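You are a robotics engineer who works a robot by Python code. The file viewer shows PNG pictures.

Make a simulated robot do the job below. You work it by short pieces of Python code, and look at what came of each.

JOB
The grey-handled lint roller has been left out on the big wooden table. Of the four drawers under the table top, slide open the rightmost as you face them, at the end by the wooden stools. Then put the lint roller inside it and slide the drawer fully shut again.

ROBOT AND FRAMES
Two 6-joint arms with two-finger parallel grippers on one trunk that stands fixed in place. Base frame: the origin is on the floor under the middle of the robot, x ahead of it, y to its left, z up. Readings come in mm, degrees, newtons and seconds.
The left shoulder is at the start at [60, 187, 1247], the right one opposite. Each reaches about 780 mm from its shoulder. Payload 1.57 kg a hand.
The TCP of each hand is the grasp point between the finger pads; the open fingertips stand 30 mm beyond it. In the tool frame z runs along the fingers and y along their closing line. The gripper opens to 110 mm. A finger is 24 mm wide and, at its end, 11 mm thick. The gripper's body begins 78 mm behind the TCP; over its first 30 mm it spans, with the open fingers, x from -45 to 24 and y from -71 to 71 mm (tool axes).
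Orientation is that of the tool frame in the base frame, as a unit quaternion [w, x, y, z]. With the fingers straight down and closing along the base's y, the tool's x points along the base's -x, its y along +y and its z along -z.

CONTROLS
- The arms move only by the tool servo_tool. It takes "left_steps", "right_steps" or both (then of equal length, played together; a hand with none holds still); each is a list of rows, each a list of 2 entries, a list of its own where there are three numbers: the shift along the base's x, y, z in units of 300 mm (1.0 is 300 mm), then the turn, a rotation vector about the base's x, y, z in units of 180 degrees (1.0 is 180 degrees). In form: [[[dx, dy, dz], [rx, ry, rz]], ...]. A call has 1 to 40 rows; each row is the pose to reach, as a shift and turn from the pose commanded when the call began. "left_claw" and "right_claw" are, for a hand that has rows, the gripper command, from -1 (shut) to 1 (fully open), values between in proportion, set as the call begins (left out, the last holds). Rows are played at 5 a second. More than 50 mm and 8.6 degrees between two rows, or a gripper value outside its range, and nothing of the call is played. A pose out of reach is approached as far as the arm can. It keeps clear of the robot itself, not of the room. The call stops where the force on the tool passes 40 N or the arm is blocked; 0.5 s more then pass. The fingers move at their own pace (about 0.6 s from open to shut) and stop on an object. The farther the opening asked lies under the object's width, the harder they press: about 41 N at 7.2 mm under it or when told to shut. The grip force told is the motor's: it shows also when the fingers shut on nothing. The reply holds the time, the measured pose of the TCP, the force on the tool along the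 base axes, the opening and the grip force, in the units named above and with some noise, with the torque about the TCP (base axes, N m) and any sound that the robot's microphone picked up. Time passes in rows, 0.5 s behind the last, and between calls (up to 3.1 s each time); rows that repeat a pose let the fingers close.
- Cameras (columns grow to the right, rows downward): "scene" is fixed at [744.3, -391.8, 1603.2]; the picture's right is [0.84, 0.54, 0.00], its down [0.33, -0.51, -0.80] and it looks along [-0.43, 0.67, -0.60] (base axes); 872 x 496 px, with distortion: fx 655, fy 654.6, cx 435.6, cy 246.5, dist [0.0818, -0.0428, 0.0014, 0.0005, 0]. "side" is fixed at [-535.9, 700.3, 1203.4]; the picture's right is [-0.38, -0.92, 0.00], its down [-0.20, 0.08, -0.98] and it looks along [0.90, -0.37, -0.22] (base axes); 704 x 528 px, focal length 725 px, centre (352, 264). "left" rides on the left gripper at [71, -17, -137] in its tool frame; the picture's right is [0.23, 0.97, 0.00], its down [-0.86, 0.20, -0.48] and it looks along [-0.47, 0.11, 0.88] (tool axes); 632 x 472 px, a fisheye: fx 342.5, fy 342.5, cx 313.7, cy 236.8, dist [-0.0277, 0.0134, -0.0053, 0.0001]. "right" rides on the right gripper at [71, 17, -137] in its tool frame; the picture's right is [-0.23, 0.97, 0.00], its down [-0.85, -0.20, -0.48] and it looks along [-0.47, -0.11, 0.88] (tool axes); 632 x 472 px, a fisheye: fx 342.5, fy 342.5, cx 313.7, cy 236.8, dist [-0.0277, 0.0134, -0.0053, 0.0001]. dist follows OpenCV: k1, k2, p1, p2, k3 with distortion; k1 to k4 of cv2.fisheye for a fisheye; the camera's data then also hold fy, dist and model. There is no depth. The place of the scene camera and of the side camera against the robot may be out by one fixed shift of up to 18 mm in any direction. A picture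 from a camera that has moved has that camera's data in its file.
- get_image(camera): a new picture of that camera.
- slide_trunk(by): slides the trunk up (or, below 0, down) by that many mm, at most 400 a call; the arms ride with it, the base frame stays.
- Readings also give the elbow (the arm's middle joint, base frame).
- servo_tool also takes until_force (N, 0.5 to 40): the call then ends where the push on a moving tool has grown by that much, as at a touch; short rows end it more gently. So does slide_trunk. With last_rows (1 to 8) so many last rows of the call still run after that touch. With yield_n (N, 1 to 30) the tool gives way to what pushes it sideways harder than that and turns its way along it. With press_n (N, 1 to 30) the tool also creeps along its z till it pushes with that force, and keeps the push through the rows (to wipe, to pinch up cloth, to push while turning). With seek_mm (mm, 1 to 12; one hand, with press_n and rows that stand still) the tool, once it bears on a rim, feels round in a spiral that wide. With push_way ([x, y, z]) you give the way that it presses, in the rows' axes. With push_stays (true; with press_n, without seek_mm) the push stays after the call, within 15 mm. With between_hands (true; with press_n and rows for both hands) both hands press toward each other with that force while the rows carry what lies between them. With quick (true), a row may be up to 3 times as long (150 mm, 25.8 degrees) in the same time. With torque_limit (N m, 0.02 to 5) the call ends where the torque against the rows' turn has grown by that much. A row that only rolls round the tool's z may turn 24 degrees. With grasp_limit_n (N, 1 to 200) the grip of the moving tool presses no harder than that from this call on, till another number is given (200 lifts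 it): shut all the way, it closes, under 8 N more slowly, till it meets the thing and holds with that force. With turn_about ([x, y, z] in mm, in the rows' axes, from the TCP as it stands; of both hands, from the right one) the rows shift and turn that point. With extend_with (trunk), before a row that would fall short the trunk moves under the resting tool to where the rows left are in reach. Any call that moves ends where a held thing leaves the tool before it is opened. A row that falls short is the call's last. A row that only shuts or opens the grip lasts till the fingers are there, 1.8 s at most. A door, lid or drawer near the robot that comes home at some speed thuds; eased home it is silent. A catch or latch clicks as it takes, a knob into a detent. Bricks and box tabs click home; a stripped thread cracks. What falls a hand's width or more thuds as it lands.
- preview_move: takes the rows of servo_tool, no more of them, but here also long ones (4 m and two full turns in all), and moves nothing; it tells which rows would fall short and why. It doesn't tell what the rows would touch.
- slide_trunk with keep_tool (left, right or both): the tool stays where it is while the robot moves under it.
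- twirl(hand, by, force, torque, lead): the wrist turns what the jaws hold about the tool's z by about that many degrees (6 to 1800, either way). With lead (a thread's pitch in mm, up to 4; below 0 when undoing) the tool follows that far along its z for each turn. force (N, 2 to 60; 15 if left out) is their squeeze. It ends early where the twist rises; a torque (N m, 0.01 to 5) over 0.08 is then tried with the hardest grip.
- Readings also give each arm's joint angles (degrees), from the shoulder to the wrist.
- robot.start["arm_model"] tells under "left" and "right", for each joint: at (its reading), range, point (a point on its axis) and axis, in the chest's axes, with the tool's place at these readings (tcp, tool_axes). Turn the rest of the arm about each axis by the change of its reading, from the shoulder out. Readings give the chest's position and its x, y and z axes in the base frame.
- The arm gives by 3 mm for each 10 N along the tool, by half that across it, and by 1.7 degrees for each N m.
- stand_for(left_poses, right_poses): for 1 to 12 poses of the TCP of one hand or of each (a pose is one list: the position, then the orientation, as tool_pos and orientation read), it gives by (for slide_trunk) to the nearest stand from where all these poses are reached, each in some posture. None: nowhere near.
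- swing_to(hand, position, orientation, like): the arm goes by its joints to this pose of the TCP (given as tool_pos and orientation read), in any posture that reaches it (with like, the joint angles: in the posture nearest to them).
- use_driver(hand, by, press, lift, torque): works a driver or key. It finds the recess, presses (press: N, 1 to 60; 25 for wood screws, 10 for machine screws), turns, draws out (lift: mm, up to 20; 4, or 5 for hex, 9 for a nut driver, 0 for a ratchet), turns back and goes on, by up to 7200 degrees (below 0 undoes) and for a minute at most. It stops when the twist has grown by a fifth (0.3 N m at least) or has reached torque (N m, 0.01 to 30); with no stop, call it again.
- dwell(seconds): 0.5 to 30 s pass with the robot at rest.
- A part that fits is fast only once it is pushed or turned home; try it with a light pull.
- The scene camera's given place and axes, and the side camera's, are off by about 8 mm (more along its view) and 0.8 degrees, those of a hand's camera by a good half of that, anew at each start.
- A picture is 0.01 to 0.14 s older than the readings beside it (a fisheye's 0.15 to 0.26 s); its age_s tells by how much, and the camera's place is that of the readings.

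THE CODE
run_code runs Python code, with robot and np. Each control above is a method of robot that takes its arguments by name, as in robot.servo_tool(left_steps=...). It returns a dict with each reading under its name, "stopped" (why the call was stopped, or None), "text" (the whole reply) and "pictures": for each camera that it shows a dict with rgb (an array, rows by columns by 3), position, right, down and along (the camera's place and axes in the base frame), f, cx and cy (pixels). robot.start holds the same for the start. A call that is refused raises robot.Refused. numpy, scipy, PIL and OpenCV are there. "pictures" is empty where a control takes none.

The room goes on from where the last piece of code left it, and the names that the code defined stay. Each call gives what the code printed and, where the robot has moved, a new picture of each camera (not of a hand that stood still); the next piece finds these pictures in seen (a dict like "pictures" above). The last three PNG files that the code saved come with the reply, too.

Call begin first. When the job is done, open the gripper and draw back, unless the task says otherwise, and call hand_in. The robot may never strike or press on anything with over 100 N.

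Request:
begin()

```text
The code runs in /workdir/runs/start0.
t: 0.0
left_tool_pos: [275.7, 418.8, 1107.2]
left_orientation: [0.0, -0.001, 1.0, -0.001]
left_wrist_force: [-0.7, 0.1, 0.2]
left_moment: [0.0, 0.0, 0.0]
left_width: 110.2
left_grip_force: 0.1
left_joint angles: [46.9, 17.1, 0.0, 119.0, 0.0, 43.8, -46.9]
left_elbow: [138.2, 272.0, 1509.0]
right_tool_pos: [399.0, 76.6, 1176.0]
right_orientation: [0.0, 0.0, 1.0, 0.0]
right_wrist_force: [-0.2, 0.1, 0.0]
right_moment: [0.04, 0.0, 0.02]
right_width: 110.2
right_grip_force: 0.1
right_joint angles: [-37.8, 32.2, 0.0, 77.0, 0.0, 70.8, 37.8]
right_elbow: [206.4, -75.7, 1473.6]
trunk travel left (down, up): [-775.0, 215.0]
chest position: [0.7, 3.5, 1246.9]
chest axes: [[1.0, 0.0, -0.0008], [0.0, 1.0, -0.0014], [0.0008, 0.0014, 1.0]]
at 0 s; pictures: scene, right, left, side
```

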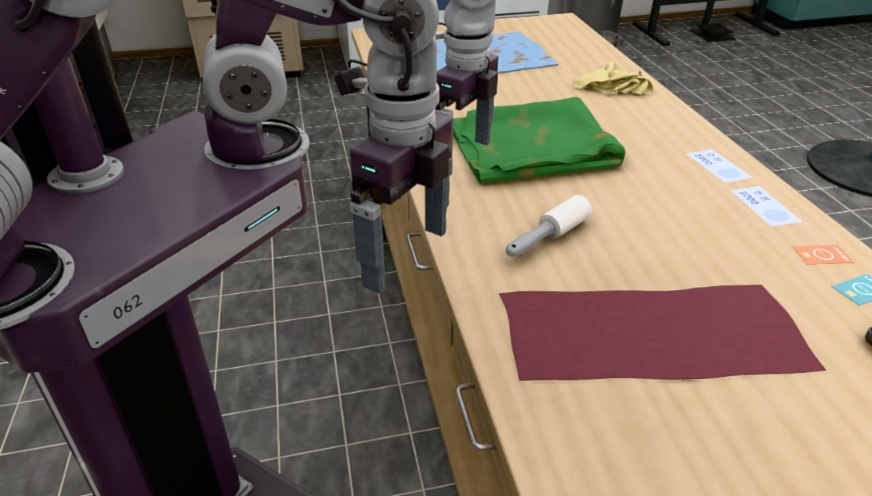

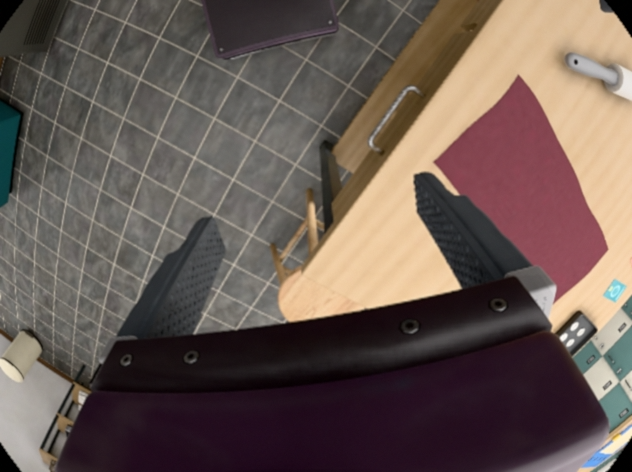

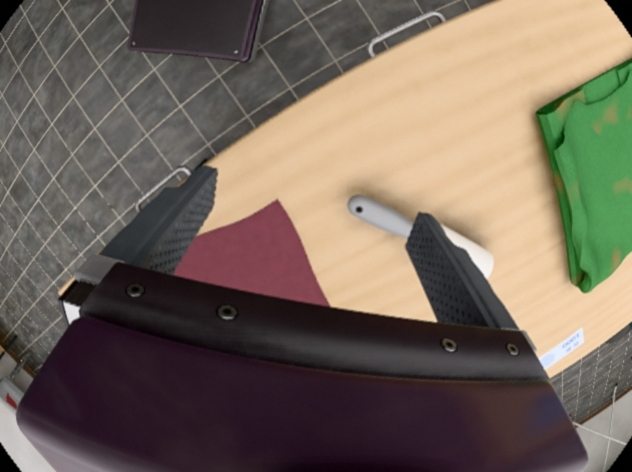

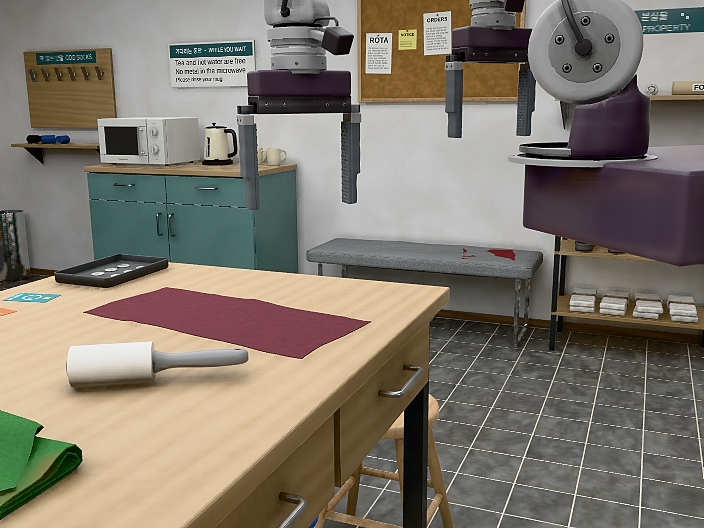

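```python
import cv2, json
from PIL import Image
from scipy.spatial.transform import Rotation as R
S=robot.start
print(S.keys())
for k,p in S['pictures'].items():
    print(k,{a:(b if a!='rgb' else b.shape) for a,b in p.items()})
print(S['arm_model'])
P0=S['pictures']
def up(p,name,box=None,s=2):
    im=Image.fromarray(np.asarray(p['rgb']).astype(np.uint8))
    if box: im=im.crop(box)
    im=im.resize((int(im.width*s),int(im.height*s)),Image.LANCZOS); im.save(name)
up(P0['scene'],'a.png');up(P0['side'],'b.png');up(P0['right'],'c.png')
```

```text
dict_keys(['stopped', 'text', 't', 'left_tool_pos', 'left_orientation', 'left_wrist_force', 'left_moment', 'left_width', 'left_grip_force', 'left_joint angles', 'left_elbow', 'right_tool_pos', 'right_orientation', 'right_wrist_force', 'right_moment', 'right_width', 'right_grip_force', 'right_joint angles', 'right_elbow', 'trunk travel left (down, up)', 'chest position', 'chest axes', 'pictures', 'arm_model'])
scene {'position': array([ 744.3, -391.8, 1603.2]), 'right': array([0.8404, 0.5419, 0.    ]), 'down': array([ 0.3276, -0.5081, -0.7966]), 'along': array([-0.4317,  0.6695, -0.6045]), 'f': 655.0, 'cx': 435.6, 'cy': 246.5, 'fy': 654.6, 'dist': array([ 0.0818, -0.0428,  0.0014,  0.0005,  0.    ]), 'model': 'radial', 'age_s': 0.023, 'rgb': (496, 872, 3)}
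right {'position': array([ 328.6,   93.7, 1312.7]), 'right': array([2.278e-01, 9.738e-01, 5.000e-04]), 'down': array([ 0.8551, -0.2002,  0.4782]), 'along': array([ 0.4657, -0.1085, -0.8783]), 'f': 342.5, 'cx': 313.7, 'cy': 236.8, 'fy': 342.5, 'dist': array([-0.0277,  0.0134, -0.0053,  0.0001]), 'model': 'fisheye', 'age_s': 0.199, 'rgb': (472, 632, 3)}
left {'position': array([ 203.1,  402.9, 1245.5]), 'right': array([-2.272e-01,  9.739e-01, -3.000e-04]), 'down': array([0.8557, 0.1998, 0.4773]), 'along': array([ 0.4648,  0.1082, -0.8788]), 'f': 342.5, 'cx': 313.7, 'cy': 236.8, 'fy': 342.5, 'dist': array([-0.0277,  0.0134, -0.0053,  0.0001]), 'model': 'fisheye', 'age_s': 0.177, 'rgb': (472, 632, 3)}
side {'position': array([-535.9,  700.3, 1203.4]), 'right': array([-0.3828, -0.9239,  0.    ]), 'down': array([-0.2021,  0.0837, -0.9758]), 'along': array([ 0.9015, -0.3735, -0.2188]), 'f': 725.3, 'cx': 352.0, 'cy': 264.0, 'age_s': 0.024, 'rgb': (528, 704, 3)}
{'left': {'at': [46.93, 17.12, 0.0, 119.03, -0.03, 43.83, -46.91], 'range': [[-129.0, 129.0], [-18.0, 155.0], [0.0, 0.0], [2.0, 147.0], [-164.0, 164.0], [-55.0, 115.0], [-172.0, 172.0]], 'point': [[59.1, 185.8, -99.4], [59.0, 185.7, 0.6], [76.2, 204.0, 82.6], [138.0, 270.1, 264.0], [192.5, 328.4, 229.3], [273.5, 415.1, 106.2], [273.5, 415.2, 36.2]], 'axis': [[-0.0008, -0.0014, 1.0], [-0.7306, 0.6829, 0.0004], [0.0, 0.0, 0.0], [-0.7306, 0.6829, 0.0004], [-0.4736, -0.5071, 0.7201], [-0.7303, 0.6831, 0.0007], [-0.0007, -0.0018, 1.0]], 'slides': [False, False, False, False, False, False, False], 'tcp': [273.7, 415.5, -136.8], 'tool_axes': [[-1.0, 0.0, -0.0007], [0.0, 1.0, 0.0018], [0.0007, 0.0018, -1.0]]}, 'right': {'at': [-37.82, 32.19, 0.0, 77.04, 0.02, 70.77, 37.81], 'range': [[-129.0, 129.0], [-18.0, 155.0], [0.0, 0.0], [2.0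, 147.0], [-164.0, 164.0], [-55.0, 115.0], [-172.0, 172.0]], 'point': [[59.1, -188.9, -99.9], [59.0, -189.1, 0.1], [95.0, -161.2, 72.7], [201.4, -78.7, 224.4], [270.0, -25.4, 229.5], [397.6, 73.6, 173.5], [397.6, 73.7, 103.5]], 'axis': [[0.0008, 0.0014, -1.0], [-0.6132, 0.7899, 0.0006], [0.0, 0.0, 0.0], [-0.6132, 0.7899, 0.0006], [0.7462, 0.5794, -0.3279], [-0.6131, 0.79, 0.0009], [0.0007, 0.0017, -1.0]], 'slides': [False, False, False, False, False, False, False], 'tcp': [397.7, 74.0, -69.5], 'tool_axes': [[-1.0, -0.0001, -0.0007], [-0.0001, 1.0, 0.0017], [0.0007, 0.0017, -1.0]]}}
at 0 s; pictures: a.png, b.png, c.png
```

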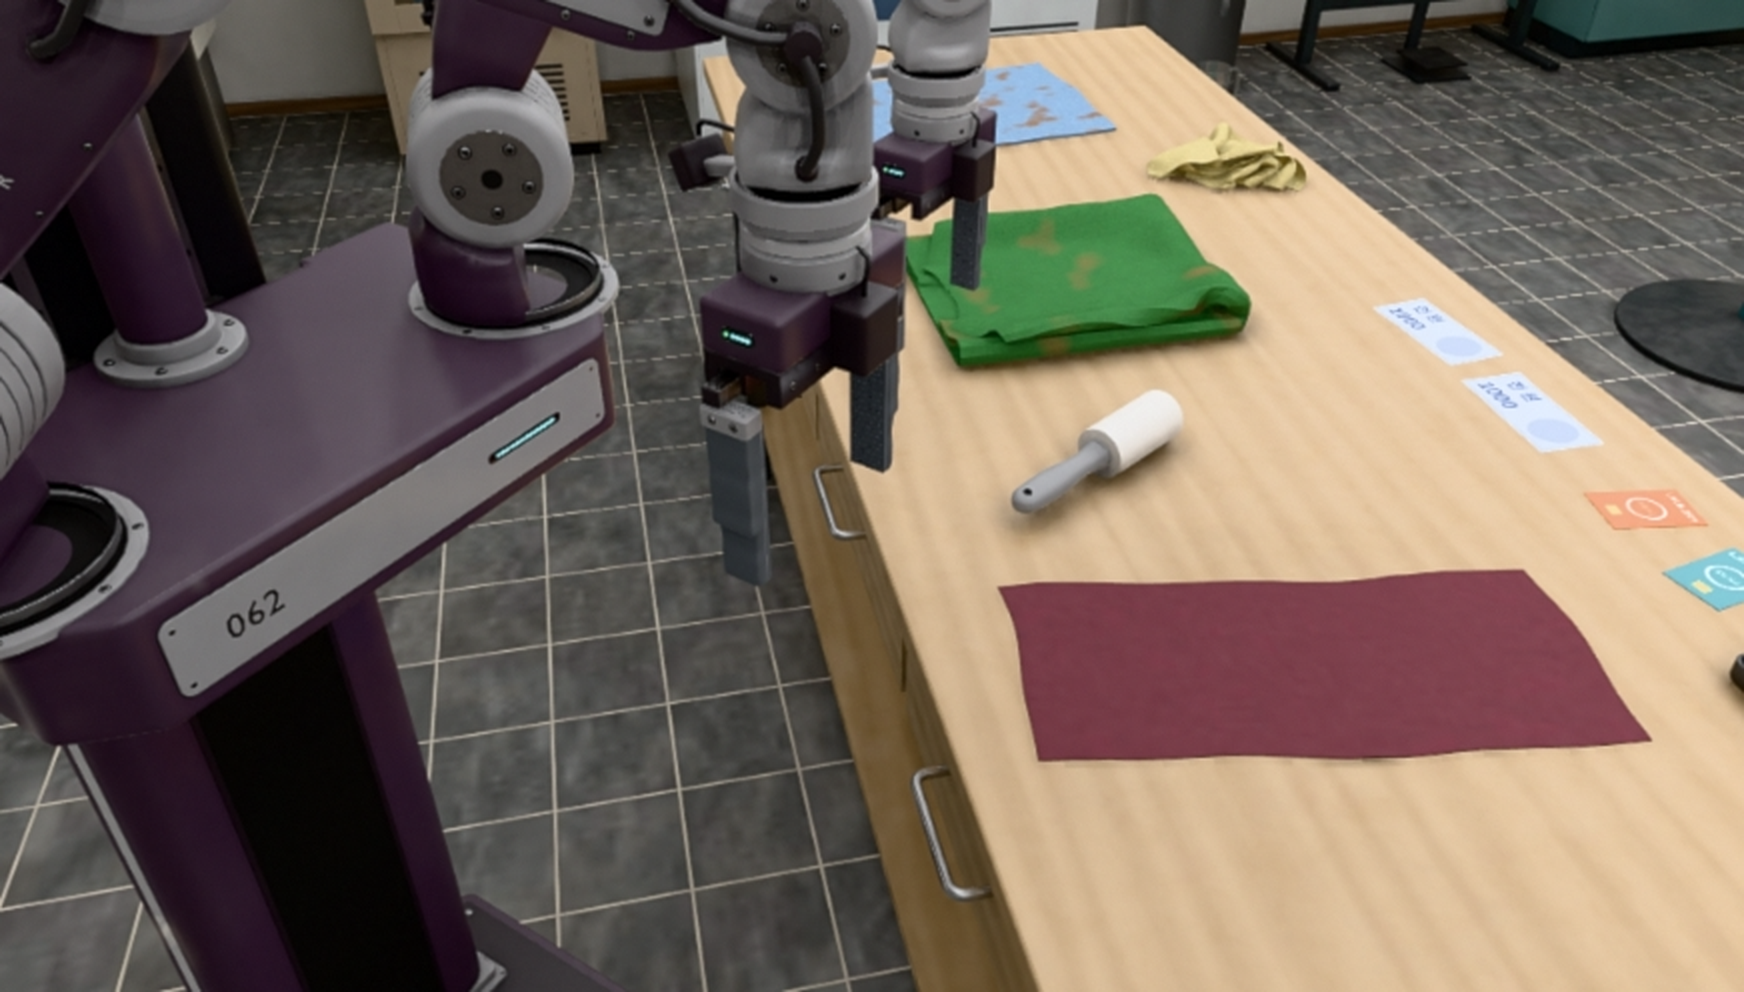

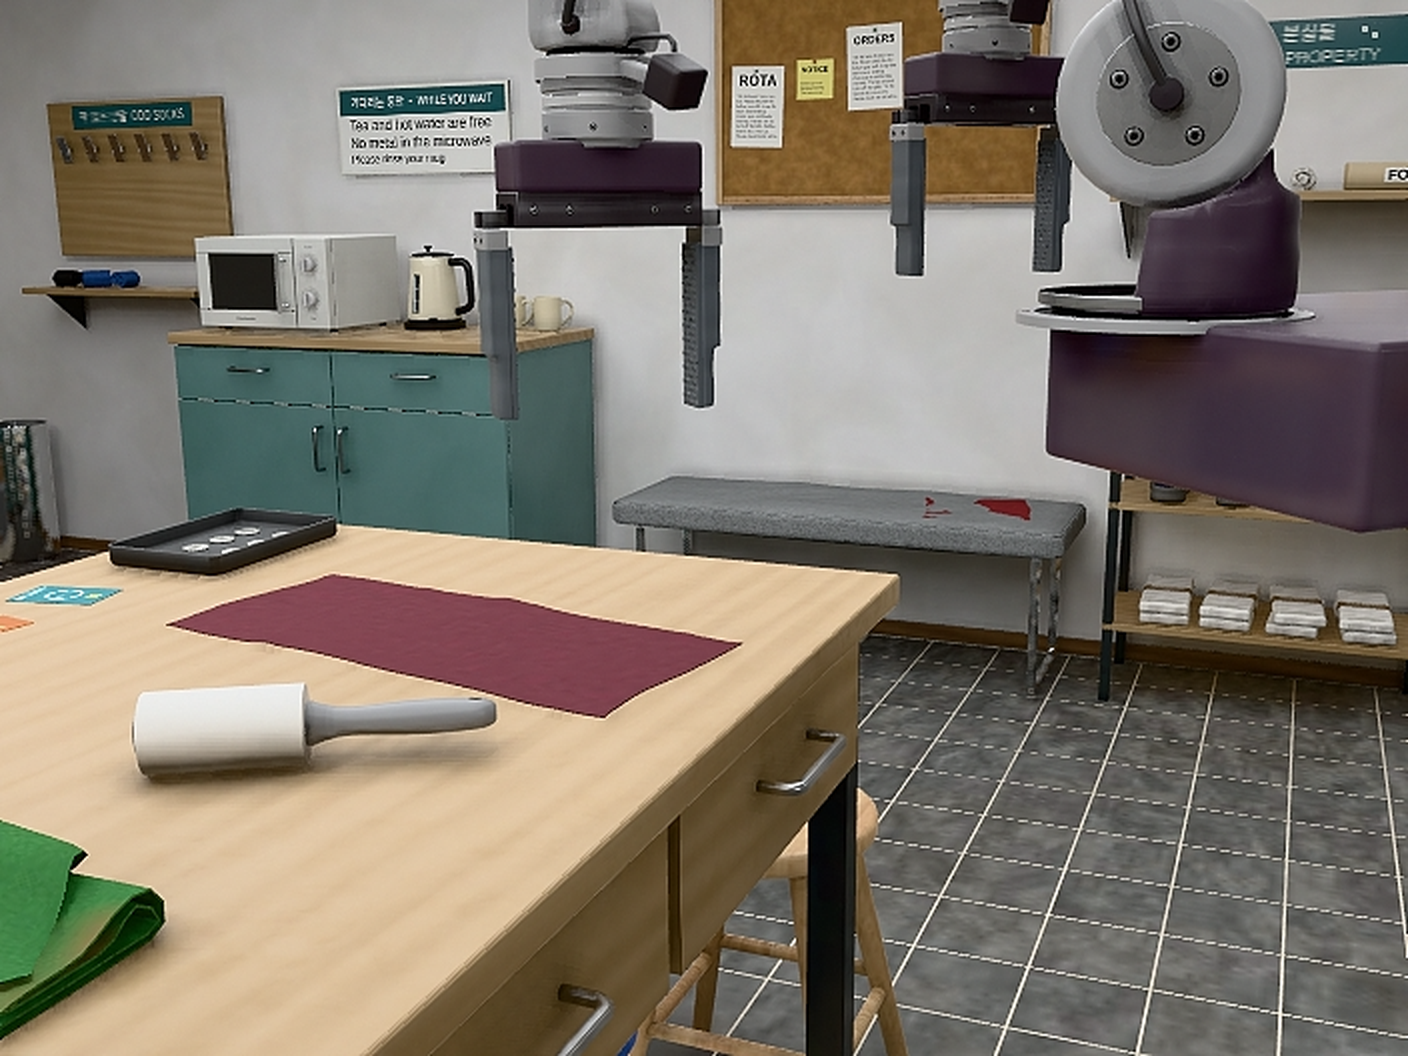

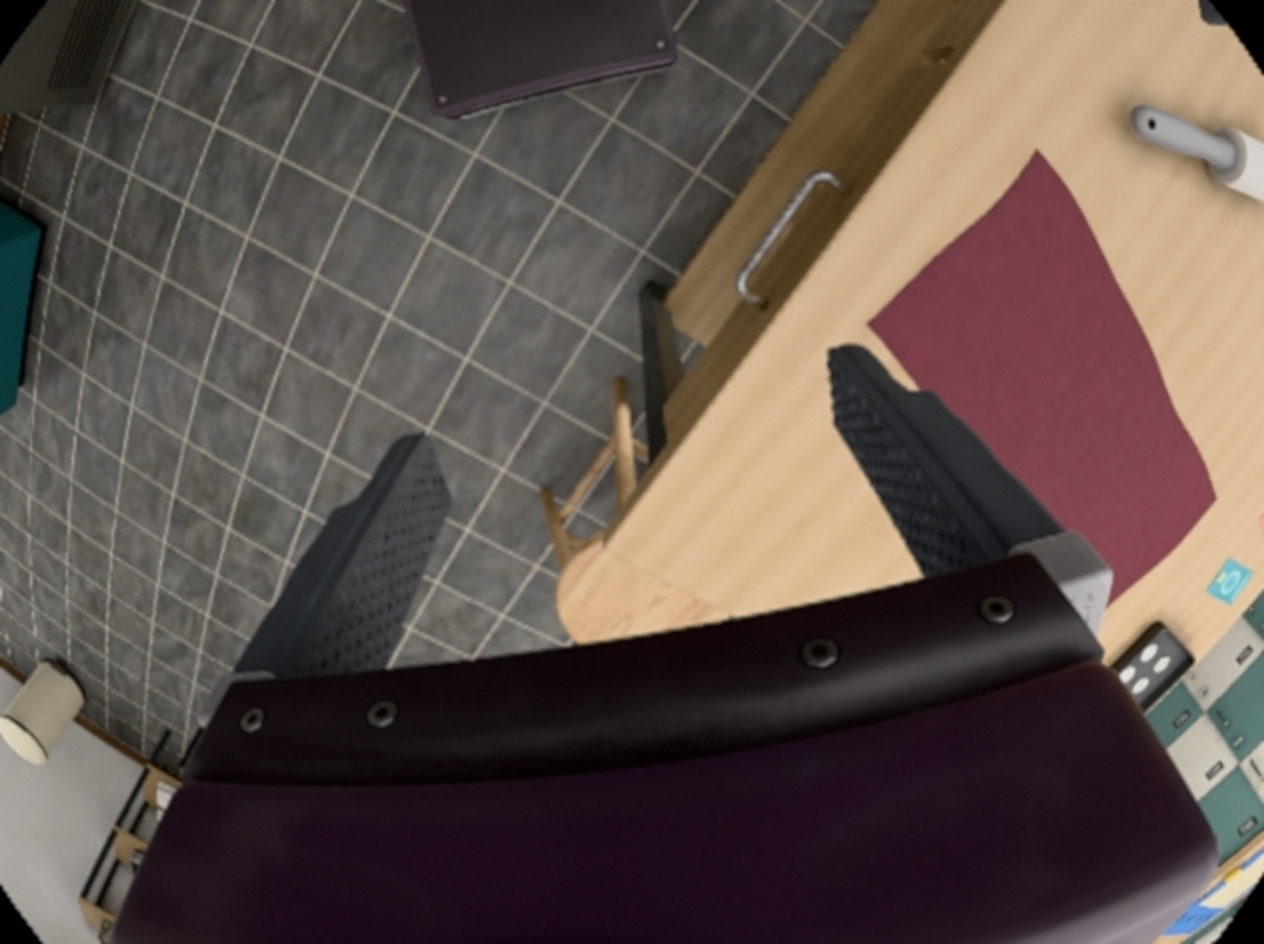

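```python
def ray(p,u,v):
    K=np.array([[p['f'],0,p['cx']],[0,p.get('fy',p['f']),p['cy']],[0,0,1.]])
    pt=np.array([[[u,v]]],float)
    m=p.get('model')
    if m=='fisheye': x,y=cv2.fisheye.undistortPoints(pt,K,np.array(p['dist'],float))[0,0]
    elif m=='radial': x,y=cv2.undistortPoints(pt,K,np.array(p['dist'],float))[0,0]
    else: x,y=(u-p['cx'])/p['f'],(v-p['cy'])/p['f']
    d=x*np.array(p['right'])+y*np.array(p['down'])+np.array(p['along'])
    return np.array(p['position'],float),d/np.linalg.norm(d)
def proj(p,X):
    X=np.atleast_2d(np.array(X,float))-np.array(p['position'])
    c=np.stack([X@np.array(p['right']),X@np.array(p['down']),X@np.array(p['along'])],1)
    K=np.array([[p['f'],0,p['cx']],[0,p.get('fy',p['f']),p['cy']],[0,0,1.]])
    m=p.get('model')
    if m=='fisheye': return cv2.fisheye.projectPoints(c[:,None,:].copy(),np.zeros(3),np.zeros(3),K,np.array(p['dist'],float))[0][:,0]
    return cv2.projectPoints(c,np.zeros(3),np.zeros(3),K,np.array(p.get('dist',np.zeros(5)),float))[0][:,0]
def tri(*obs):
    A=np.zeros((3,3));b=np.zeros(3);rs=[]
    for p,u,v in obs:
        o,d=ray(p,u,v);M=np.eye(3)-np.outer(d,d);A+=M;b+=M@o;rs.append((o,M))
    X=np.linalg.solve(A,b)
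    return X.round(1),[round(float(np.linalg.norm(M@(X-o))),1) for o,M in rs]
def onz(p,u,v,z):
    o,d=ray(p,u,v);return (o+d*(z-o[2])/d[2]).round(1)
sc,sd,rr,ll=P0['scene'],P0['side'],P0['right'],P0['left']
print('hole',tri((sc,514,246),(sd,237,350),(rr,576,62),(ll,359.5,209)))
print('cloth c1',tri((sc,500,293.5),(sd,302.5,358),(rr,518.5,75),(ll,278,200)))
print('cloth c2',tri((sc,519.5,380),(sd,371,322),(rr,434,161.5)))
print('cloth c3',tri((sc,762,285),(sd,83,312.5),(rr,608,248)))
print('table corner',tri((sd,449,287.5),(rr,302,272)))
print('handle L bend',tri((sc,459,387),(sd,401,395),(rr,409,88)))
print('handle R bend',tri((sc,477,447),(sd,420,369),(rr,371,143)))
print('handle L root',tri((sc,473,386),(sd,380,393),(rr,420,93)))
print('handle R root',tri((sc,493,447),(sd,405,367),(rr,382,151)))
print('handle2 R bend',tri((sc,418,267),(sd,303,501),(ll,371,45)))
```

```text
hole (array([351. , 491.1, 882.8]), [5.5, 5.5, 4.9, 3.8])
cloth c1 (array([374.7, 394.6, 850.2]), [4.3, 4.8, 3.1, 3.5])
cloth c2 (array([492.4, 236. , 851.7]), [3.9, 5.1, 1.1])
cloth c3 (array([746.9, 664.5, 847.4]), [5.0, 4.8, 4.9])
table corner (array([634.5,   8.2, 854. ]), [5.6, 5.6])
handle L bend (array([388.4, 235.2, 768. ]), [2.3, 1.4, 1.3])
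handle R bend (array([469.9, 156.3, 767.1]), [5.4, 5.1, 0.8])
handle L root (array([404. , 256.3, 764.5]), [4.7, 8.5, 4.0])
handle R root (array([488.9, 172.7, 764.9]), [6.7, 7.2, 1.7])
handle2 R bend (array([153.4, 468.1, 766.7]), [7.9, 6.8, 2.6])
at 0 s; pictures: none, as the robot has not moved
```

```python
n=np.array([1,1,0.])/2**.5; t=np.array([1,-1,0.])/2**.5; Z=np.array([0,0,1.])
last=dict(S)
def q2R(q): return R.from_quat([q[1],q[2],q[3],q[0]])
def R2q(r): x,y,z,w=r.as_quat(); return [float(w),float(x),float(y),float(z)]
def pose(h): return np.array(last[h+'_tool_pos'],float),q2R(last[h+'_orientation'])
def Rzy(z,y):
    z=np.array(z,float);z/=np.linalg.norm(z);y=np.array(y,float);y=y-z*(y@z);y/=np.linalg.norm(y)
    return R.from_matrix(np.stack([np.cross(y,z),y,z],1))
def Rh(th,sg=1):
    a=np.radians(th);return Rzy(np.sin(a)*n-np.cos(a)*Z,sg*(np.cos(a)*n+np.sin(a)*Z))
def rows(h,wps,step=30,ang=6):
    p0,r0=pose(h);pp,rp=p0,r0;out=[]
    for p,r in wps:
        p=np.array(p,float); r=rp if r is None else r
        rv=(r*rp.inv()).as_rotvec()
        k=max(1,int(np.ceil(max(np.linalg.norm(p-pp)/step,np.degrees(np.linalg.norm(rv))/ang))))
        for i in range(1,k+1):
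            pi=pp+(p-pp)*i/k; ri=R.from_rotvec(rv*i/k)*rp
            out.append([((pi-p0)/300).tolist(),((ri*r0.inv()).as_rotvec()/np.pi).tolist()])
        pp,rp=p,r
    return out
def upd(r,show=None):
    for k,v in r.items():
        if k not in('pictures',): last[k]=v
    if r.get('stopped'): print('STOPPED:',r['stopped'])
    for h in show or []:
        p=np.array(r[h+'_tool_pos'])
        print(h,'pos',p,'n,t',round(p@n,1),round(p@t,1),'q',r[h+'_orientation'],'F',r[h+'_wrist_force'],'M',r[h+'_moment'],'w',r[h+'_width'],'g',r[h+'_grip_force'],'j',r[h+'_joint angles'],'elb',r[h+'_elbow'])
    for l in r['text'].split('\n'):
        if 'sound' in l.lower() or 'heard' in l.lower() or 'short' in l.lower(): print(l)
    return r
def move(h,wps,claw=None,step=30,ang=6,hold=1,**kw):
    rs=rows(h,wps,step,ang); rs+= [rs[-1]]*hold
    assert len(rs)<=40,len(rs)
    a={h+'_steps':rs}
    if claw is not None: a[h+'_claw']=claw
    return upd(robot.servo_tool(**a,**kw),[h])
def prev(h,wps,step=45,ang=8):
    r=robot.preview_move(**{h+'_steps':rows(h,wps,step,ang)});return r['text']
def NT(a,b,z): return a*n+b*t+z*Z
H=np.array([429,196,767.])
for th in (20,30,45,60):
  for sg in (1,-1):
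    r=Rh(th,sg)
    ps=[list(H-d*n)+R2q(r) for d in (0,50,100,150,200,230)]
    for h in('right','left'):
        o=robot.stand_for(**{h+'_poses':ps});print(th,sg,h,o['text'][:200])
print('chest',tri((sc,303,157),(sd,524,165)),tri((sc,305,211),(sd,524,228)))
```

```text
20 1 right by: -200.0
20 1 left by: None
20 -1 right by: -200.0
20 -1 left by: None
30 1 right by: -400.0
30 1 left by: None
30 -1 right by: -400.0
30 -1 left by: None
45 1 right by: None
45 1 left by: None
45 -1 right by: None
45 -1 left by: None
60 1 right by: None
60 1 left by: None
60 -1 right by: None
60 -1 left by: None
chest (array([ 134.1,  210.7, 1133.3]), [5.7, 5.7]) (array([ 150. ,  189.6, 1058.2]), [9.8, 9.8])
at 0 s; pictures: scene, side
```

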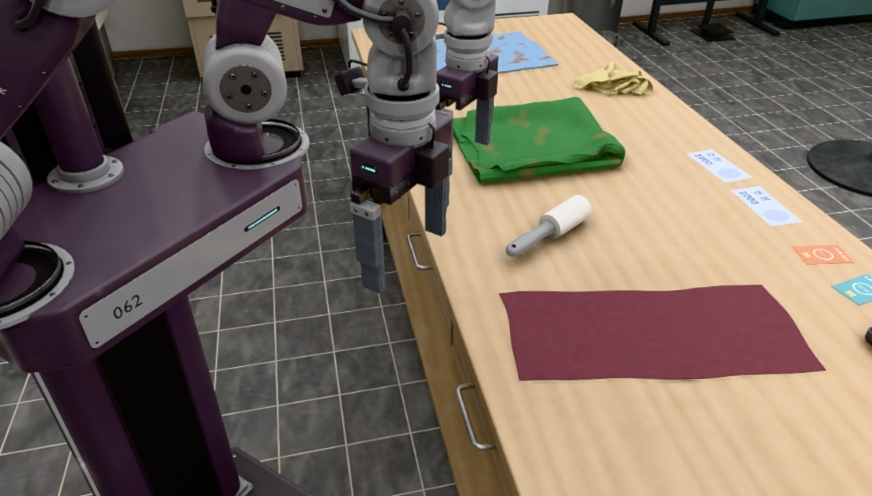

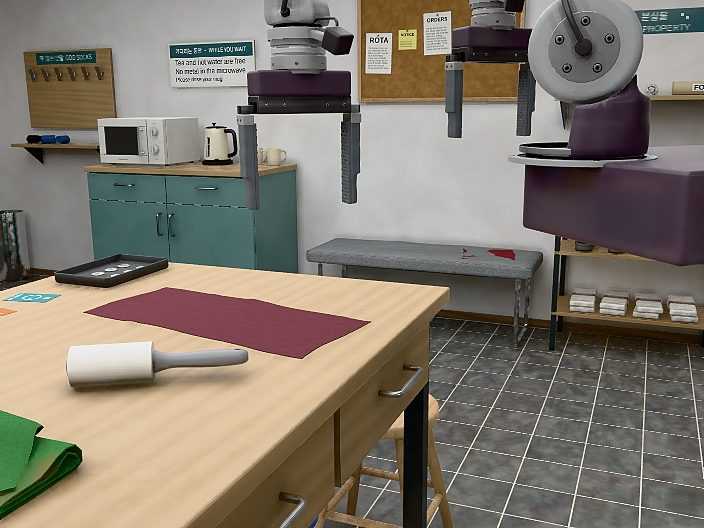

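```python
from scipy.optimize import least_squares
AM=S['arm_model']; C0=np.array(S['chest position']); CA=np.array(S['chest axes']).T
def fk(h,q,dz=0):
    m=AM[h];Rm=np.eye(3);tt=np.zeros(3);pts=[]
    for i in range(7):
        pts.append(Rm@np.array(m['point'][i])+tt)
        if i==2: continue
        a=np.array(m['axis'][i]);a=a/np.linalg.norm(a);pt=np.array(m['point'][i])
        Ri=R.from_rotvec(a*np.radians(q[i]-m['at'][i])).as_matrix()
        tt=Rm@(pt-Ri@pt)+tt;Rm=Rm@Ri
    p=Rm@np.array(m['tcp'])+tt;Ro=Rm@np.array(m['tool_axes']).T
    off=C0+[0,0,dz]
    return CA@p+off,R.from_matrix(CA@Ro),[CA@x+off for x in pts]
IDX=[0,1,3,4,5,6]
def ik(h,p,r,dz=0,q0=None):
    q0=np.array(q0 if q0 is not None else AM[h]['at'],float);rg=np.array(AM[h]['range'])[IDX]
    def f(x):
        q=np.zeros(7);q[IDX]=x;a,b,_=fk(h,q,dz)
        return np.r_[a-p,(b*r.inv()).as_rotvec()*300]
    s=least_squares(f,np.clip(q0[IDX],rg[:,0]+.1,rg[:,1]-.1),bounds=(rg[:,0],rg[:,1]))
    q=np.zeros(7);q[IDX]=s.x;return q,np.linalg.norm(s.fun)
np.set_printoptions(precision=1,suppress=True,linewidth=160)
for th in (15,25,35):
  for dz in (0,-100,-200,-300):
    q=None
    for d in (0,100,200):
        q,e=ik('right',H-d*n,Rh(th),dz,q);print(th,dz,d,q,round(e,1),fk('right',q,dz)[2][3],fk('right',q,dz)[2][5])
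```

```text
15 0 0 [-46.1  99.4   0.   39.1  -0.6  26.6  91.6] 0.0 [ 251.5   13.5 1167.7] [ 384.6  151.5 1001.7]
15 0 100 [-46.4  84.3   0.   84.7   4.9  -4.   86.4] 0.0 [ 258.2   22.6 1242.1] [ 313.9   80.8 1001.7]
15 0 200 [-46.9  81.9   0.  110.1   1.1 -26.9  90.9] 0.0 [ 256.4   24.3 1254.5] [ 243.2   10.1 1001.7]
15 -100 0 [-46.1  77.2   0.   64.5  -0.7  23.4  91.7] 0.0 [ 258.2   20.4 1178.1] [ 384.6  151.5 1001.7]
15 -100 100 [-46.3  65.2   0.  100.4  30.7  -0.7  60.6] 0.0 [ 248.4   12.2 1236.9] [ 313.9   80.8 1001.7]
15 -100 200 [-46.9  61.3   0.  125.9   1.3 -22.2  90.6] 0.0 [ 242.     9.  1255.3] [ 243.2   10.1 1001.7]
15 -200 0 [-46.1  61.2   0.   73.7  -0.5  30.1  91.5] 0.0 [ 244.7    6.4 1155.5] [ 384.6  151.5 1001.7]
15 -200 100 [-46.4  47.4   0.  107.9  -2.1   9.7  93.3] 0.0 [ 220.4  -17.1 1216.1] [ 313.9   80.8 1001.7]
15 -200 200 [-46.9  39.2   0.  134.3   3.3  -8.5  88.6] 0.0 [ 200.9  -35.  1247.6] [ 243.2   10.1 1001.7]
15 -300 0 [-46.1  49.2   0.   73.2  -0.4  42.5  91.3] 0.0 [ 225.   -14.  1108.5] [ 384.6  151.5 1001.7]
15 -300 100 [-46.3  32.1   0.  107.6  -0.8  25.4  92. ] 0.0 [ 184.   -55.3 1171.6] [ 313.9   80.8 1001.7]
15 -300 200 [-46.9  18.2   0.  133.9  -2.1  12.9  93.9] 0.0 [ 142.5  -97.2 1208.2] [ 243.2   10.1 1001.7]
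25 0 0 [-46.2  93.8   0.   58.7 -11.3   2.5 102.3] 0.0 [ 255.6   18.5 1194.9] [356.4 123.4 987.3]
25 0 100 [-46.5  85.3   0.   93.    1.6 -23.3  89.9] 0.0 [ 257.6   23.  1237.5] [285.7  52.7 987.3]
25 0 200 [-47.2  86.    0.  115.    1.3 -46.   91.1] 0.0 [ 255.    25.2 1233.8] [215.  -18.  987.3]
25 -100 0 [-46.2  73.7   0.   79.1 -12.2   2.3 103.3] 0.0 [ 256.2   19.  1195.4] [356.4 123.4 987.3]
25 -100 100 [-46.5  65.6   0.  109.6   1.9 -20.2  89.6] 0.0 [ 248.3   13.2 1234.9] [285.7  52.7 987.3]
25 -100 200 [-47.2  65.2   0.  132.6   1.4 -42.8  91. ] 0.0 [ 245.5   15.  1236.8] [215.  -18.  987.3]
25 -200 0 [-46.2  57.    0.   88.3  -2.9   9.7  93.9] 0.0 [ 238.3    0.4 1174.9] [356.4 123.4 987.3]
25 -200 100 [-46.5  46.2   0.  118.4   3.8  -9.6  87.6] 0.0 [ 217.6  -19.1 1220.7] [285.7  52.7 987.3]
25 -200 200 [-47.2  41.2   0.  143.    1.9 -29.1  90.3] 0.0 [ 204.7  -29.2 1240.3] [215.  -18.  987.3]
25 -300 0 [-46.2  43.3   0.   89.1  -1.3  22.6  92.2] 0.0 [ 212.3  -26.6 1132.2] [356.4 123.4 987.3]
25 -300 100 [-46.5  28.6   0.  119.2  -5.1   7.3  96.4] 0.0 [ 174.   -65.  1182.1] [285.7  52.7 987.3]
25 -300 200 [-47.2  16.2   0.  144.   10.2  -5.2  81.9] 0.0 [ 135.7 -103.6 1212.3] [215.  -18.  987.3]
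35 0 0 [-46.3  93.8   0.   68.4   2.5 -17.2  88.7] 0.0 [ 255.3   18.9 1195.1] [330.5  97.4 966.1]
35 0 100 [-46.7  88.8   0.   97.5   1.5 -41.3  90.3] 0.0 [ 256.1   22.9 1219.6] [259.8  26.7 966.1]
35 0 200 [-47.7  89.4   0.  114.1   1.9 -55.   91.2] 22.0 [ 252.3   26.  1216.6] [205.4 -25.6 972.9]
35 -100 0 [-46.3  73.7   0.   88.6   2.4 -17.3  88.7] 0.0 [ 255.8   19.4 1195.4] [330.5  97.4 966.1]
35 -100 100 [-46.7  68.8   0.  115.8   1.5 -39.6  90.2] 0.0 [ 250.7   17.2 1219.3] [259.8  26.7 966.1]
35 -100 200 [-47.6  68.7   0.  134.2   1.9 -55.   91.2] 17.9 [ 247.3   20.2 1219.8] [202.2 -29.3 975.3]
35 -200 0 [-46.3  55.9   0.   99.1   4.2 -10.   86.9] 0.0 [ 236.2   -1.1 1179.8] [330.5  97.4 966.1]
35 -200 100 [-46.7  48.1   0.  126.5   2.  -29.6  89.7] 0.0 [ 220.8  -14.5 1213.2] [259.8  26.7 966.1]
35 -200 200 [-47.6  47.3   0.  147.    2.1 -48.5  90.8] 9.9 [ 216.5  -13.6 1216.3] [196.4 -35.7 964.5]
35 -300 0 [-46.3  40.3   0.  101.6 -13.3   3.2 104.3] 0.0 [ 205.2  -33.5 1143.4] [330.5  97.5 966.1]
35 -300 100 [-46.7  27.8   0.  129.2   4.7 -12.   86.8] 0.0 [ 171.4  -67.1 1184.4] [259.8  26.7 966.1]
35 -300 200 [-47.6  18.2   0.  147.    5.1 -17.8  87.4] 21.4 [ 141.2  -96.2 1208.3] [206.2 -24.9 973.9]
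at 0 s; pictures: none, as the robot has not moved
```

```python
upd(robot.slide_trunk(by=-80),['right','left'])
w=[(NT(400,180,930),Rh(0))]
print(prev('right',w))
move('right',w,claw=0.0)
P1=robot.get_image(camera='right')['pictures']['right']
up(P1,'a.png')
```

```text
right pos [ 400.    76.2 1096.4] n,t 336.7 229.0 q [0.0, 0.0, 1.0, 0.0] F [0.1, 0.0, 0.5] M [-0.04, 0.01, -0.01] w 110.2 g 0.1 j [-37.8, 32.2, 0.0, 77.0, 0.0, 70.9, 37.8] elb [204.7, -77.0, 1389.8]
left pos [ 275.  418. 1028.] n,t 490.0 -101.1 q [-0.001, -0.001, 1.0, -0.001] F [-0.6, 0.3, 1.3] M [-0.02, -0.02, -0.01] w 110.2 g 0.1 j [46.9, 17.2, 0.0, 118.9, 0.0, 44.0, -46.9] elb [138.9, 272.4, 1430.1]
every row is in reach
right pos [405.6 155.2 928.4] n,t 396.5 177.1 q [0.0, 0.382, 0.924, -0.003] F [-0.7, -0.5, 0.6] M [0.0, -0.01, 0.01] w 54.5 g 0.1 j [-44.8, 58.3, 0.0, 66.5, -0.1, 55.3, 89.7] elb [245.4, -2.2, 1290.4]
at 5 s; pictures: scene, right, left, side, a.png
```

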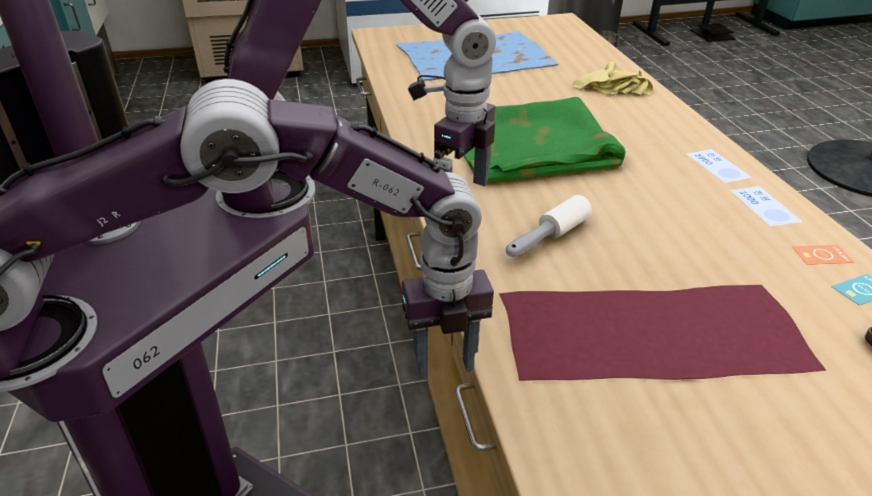

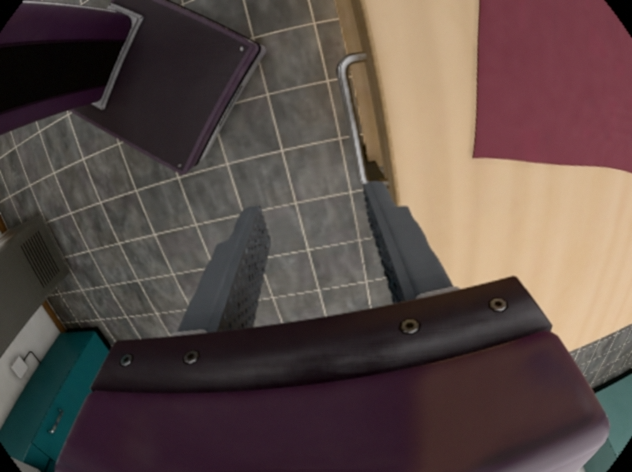

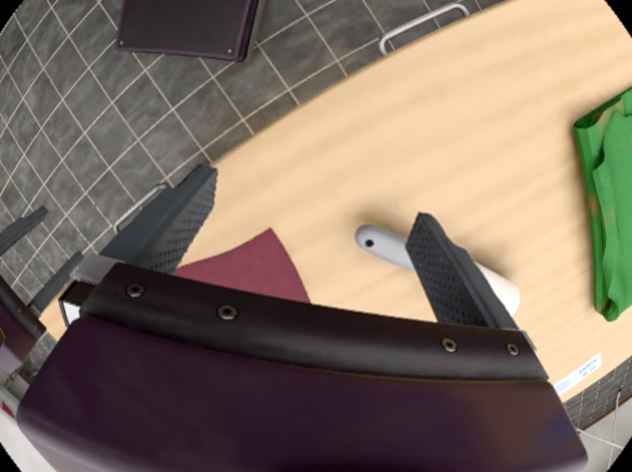

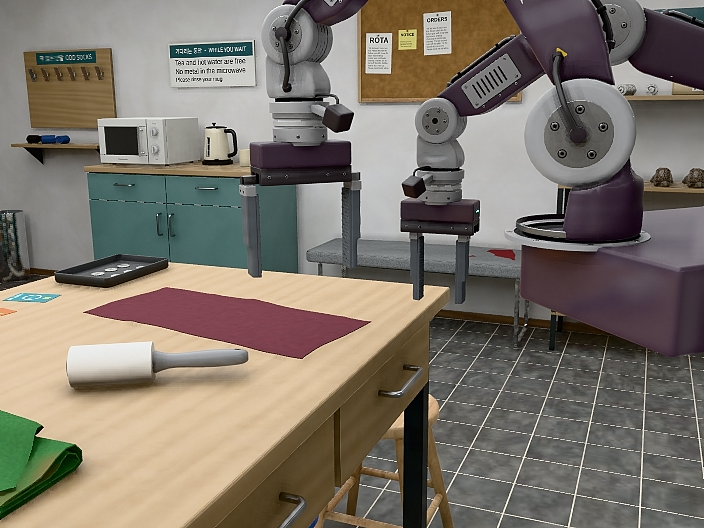

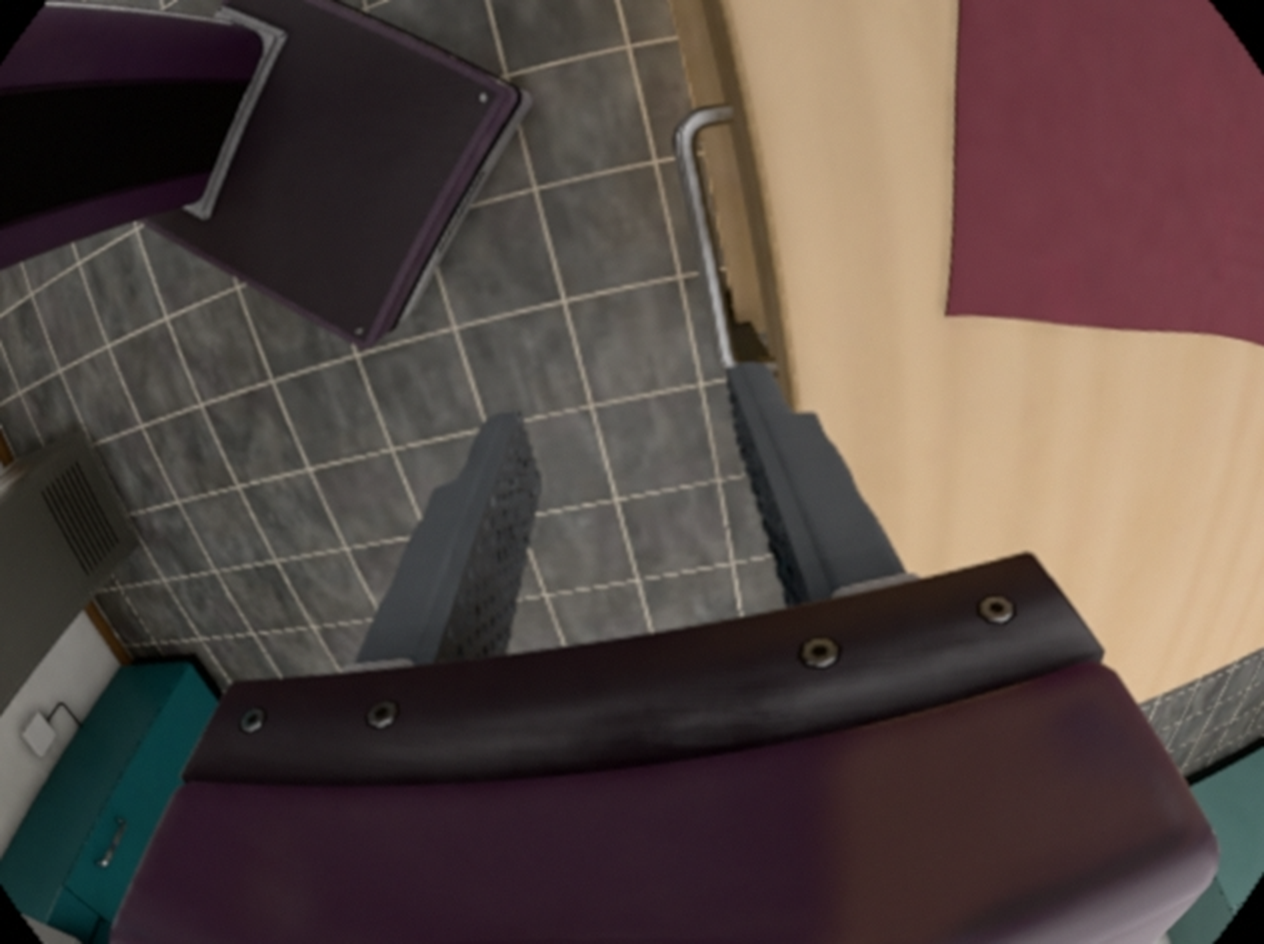

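```python
upd(robot.dwell(seconds=0.5),['right'])
P1=robot.get_image(camera='right')['pictures']['right']
move('right',[(NT(440,165,925),Rh(0))],claw=1.0,hold=3)
P2=robot.get_image(camera='right')['pictures']['right']
w=[(NT(380,165,900),Rh(14)),(NT(350,165,830),Rh(28))]
print(prev('right',w))
up(P2,'a.png')
```

```text
right pos [405.2 155.3 928.6] n,t 396.3 176.7 q [0.0, 0.382, 0.924, -0.003] F [0.3, -0.4, -0.5] M [0.01, 0.0, 0.02] w 54.5 g 0.0 j [-44.8, 58.3, 0.0, 66.6, -0.1, 55.3, 89.7] elb [245.4, -2.2, 1290.4]
right pos [429.2 194.3 925.7] n,t 440.9 166.1 q [-0.001, 0.382, 0.924, 0.002] F [-0.4, -0.2, -0.3] M [-0.01, 0.02, -0.03] w 109.9 g 0.2 j [-45.8, 71.1, 0.0, 39.9, 0.2, 68.7, 90.6] elb [258.4, 13.1, 1227.0]
every row is in reach
at 6 s; pictures: scene, right, side, a.png
```

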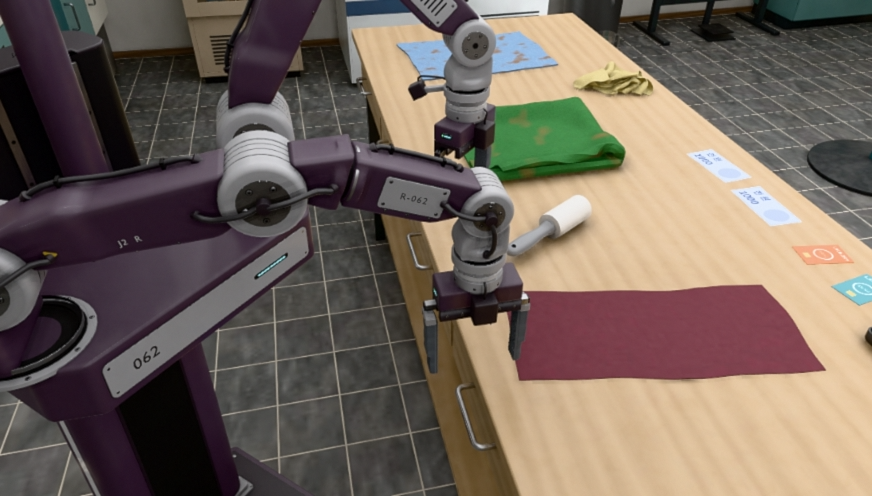

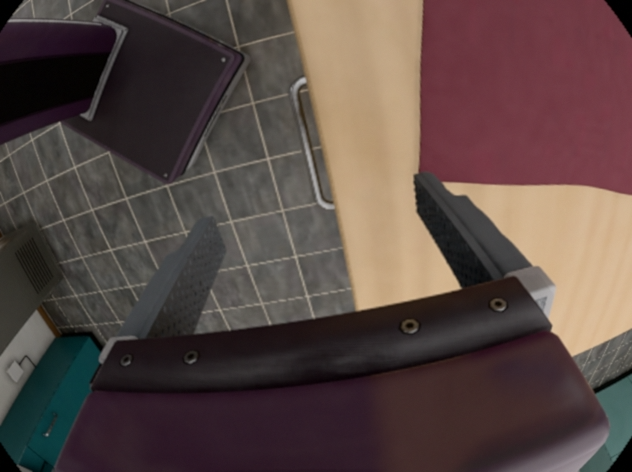

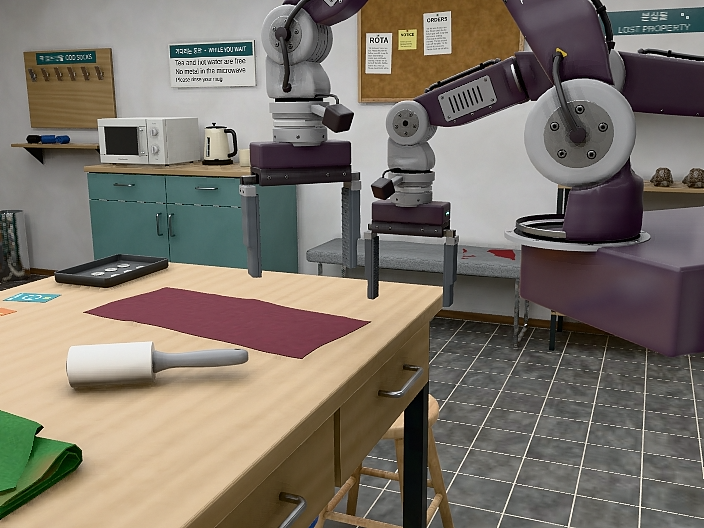

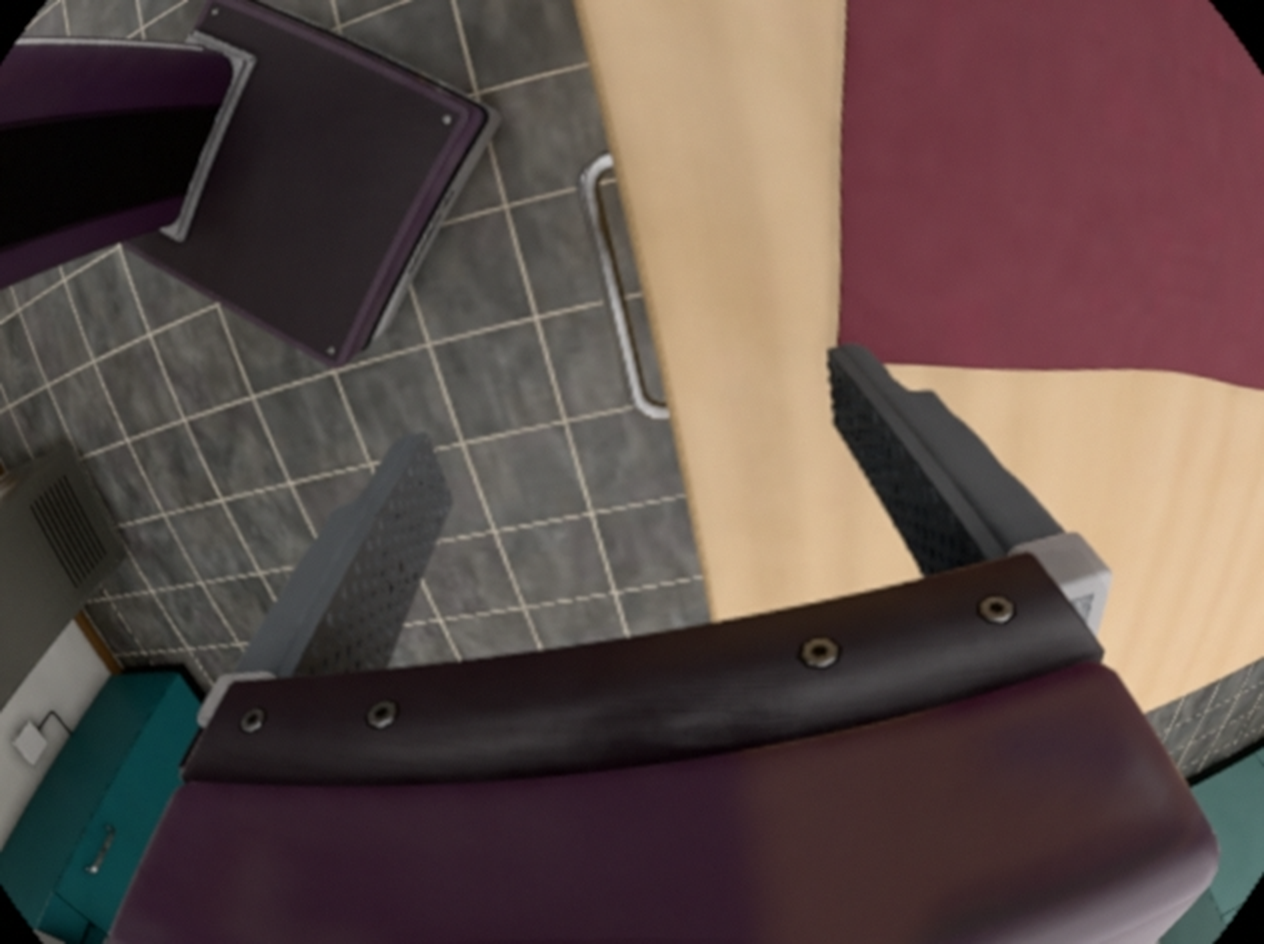

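```python
w=[(NT(340,165,915),Rh(14)),(NT(340,165,830),Rh(28))]
print(prev('right',w))
move('right',w,claw=0.3,hold=3)
P3=robot.get_image(camera='right')['pictures']['right']
up(P3,'a.png')
```

```text
every row is in reach
right pos [359.4 122.8 832.6] n,t 341.0 167.3 q [0.093, 0.371, 0.897, 0.222] F [1.0, -0.5, -0.3] M [0.0, 0.01, 0.04] w 71.7 g 0.0 j [-46.3, 57.0, 0.0, 117.2, 1.9, -22.2, 89.4] elb [238.2, -0.7, 1293.8]
at 9 s; pictures: scene, right, side, a.png
```

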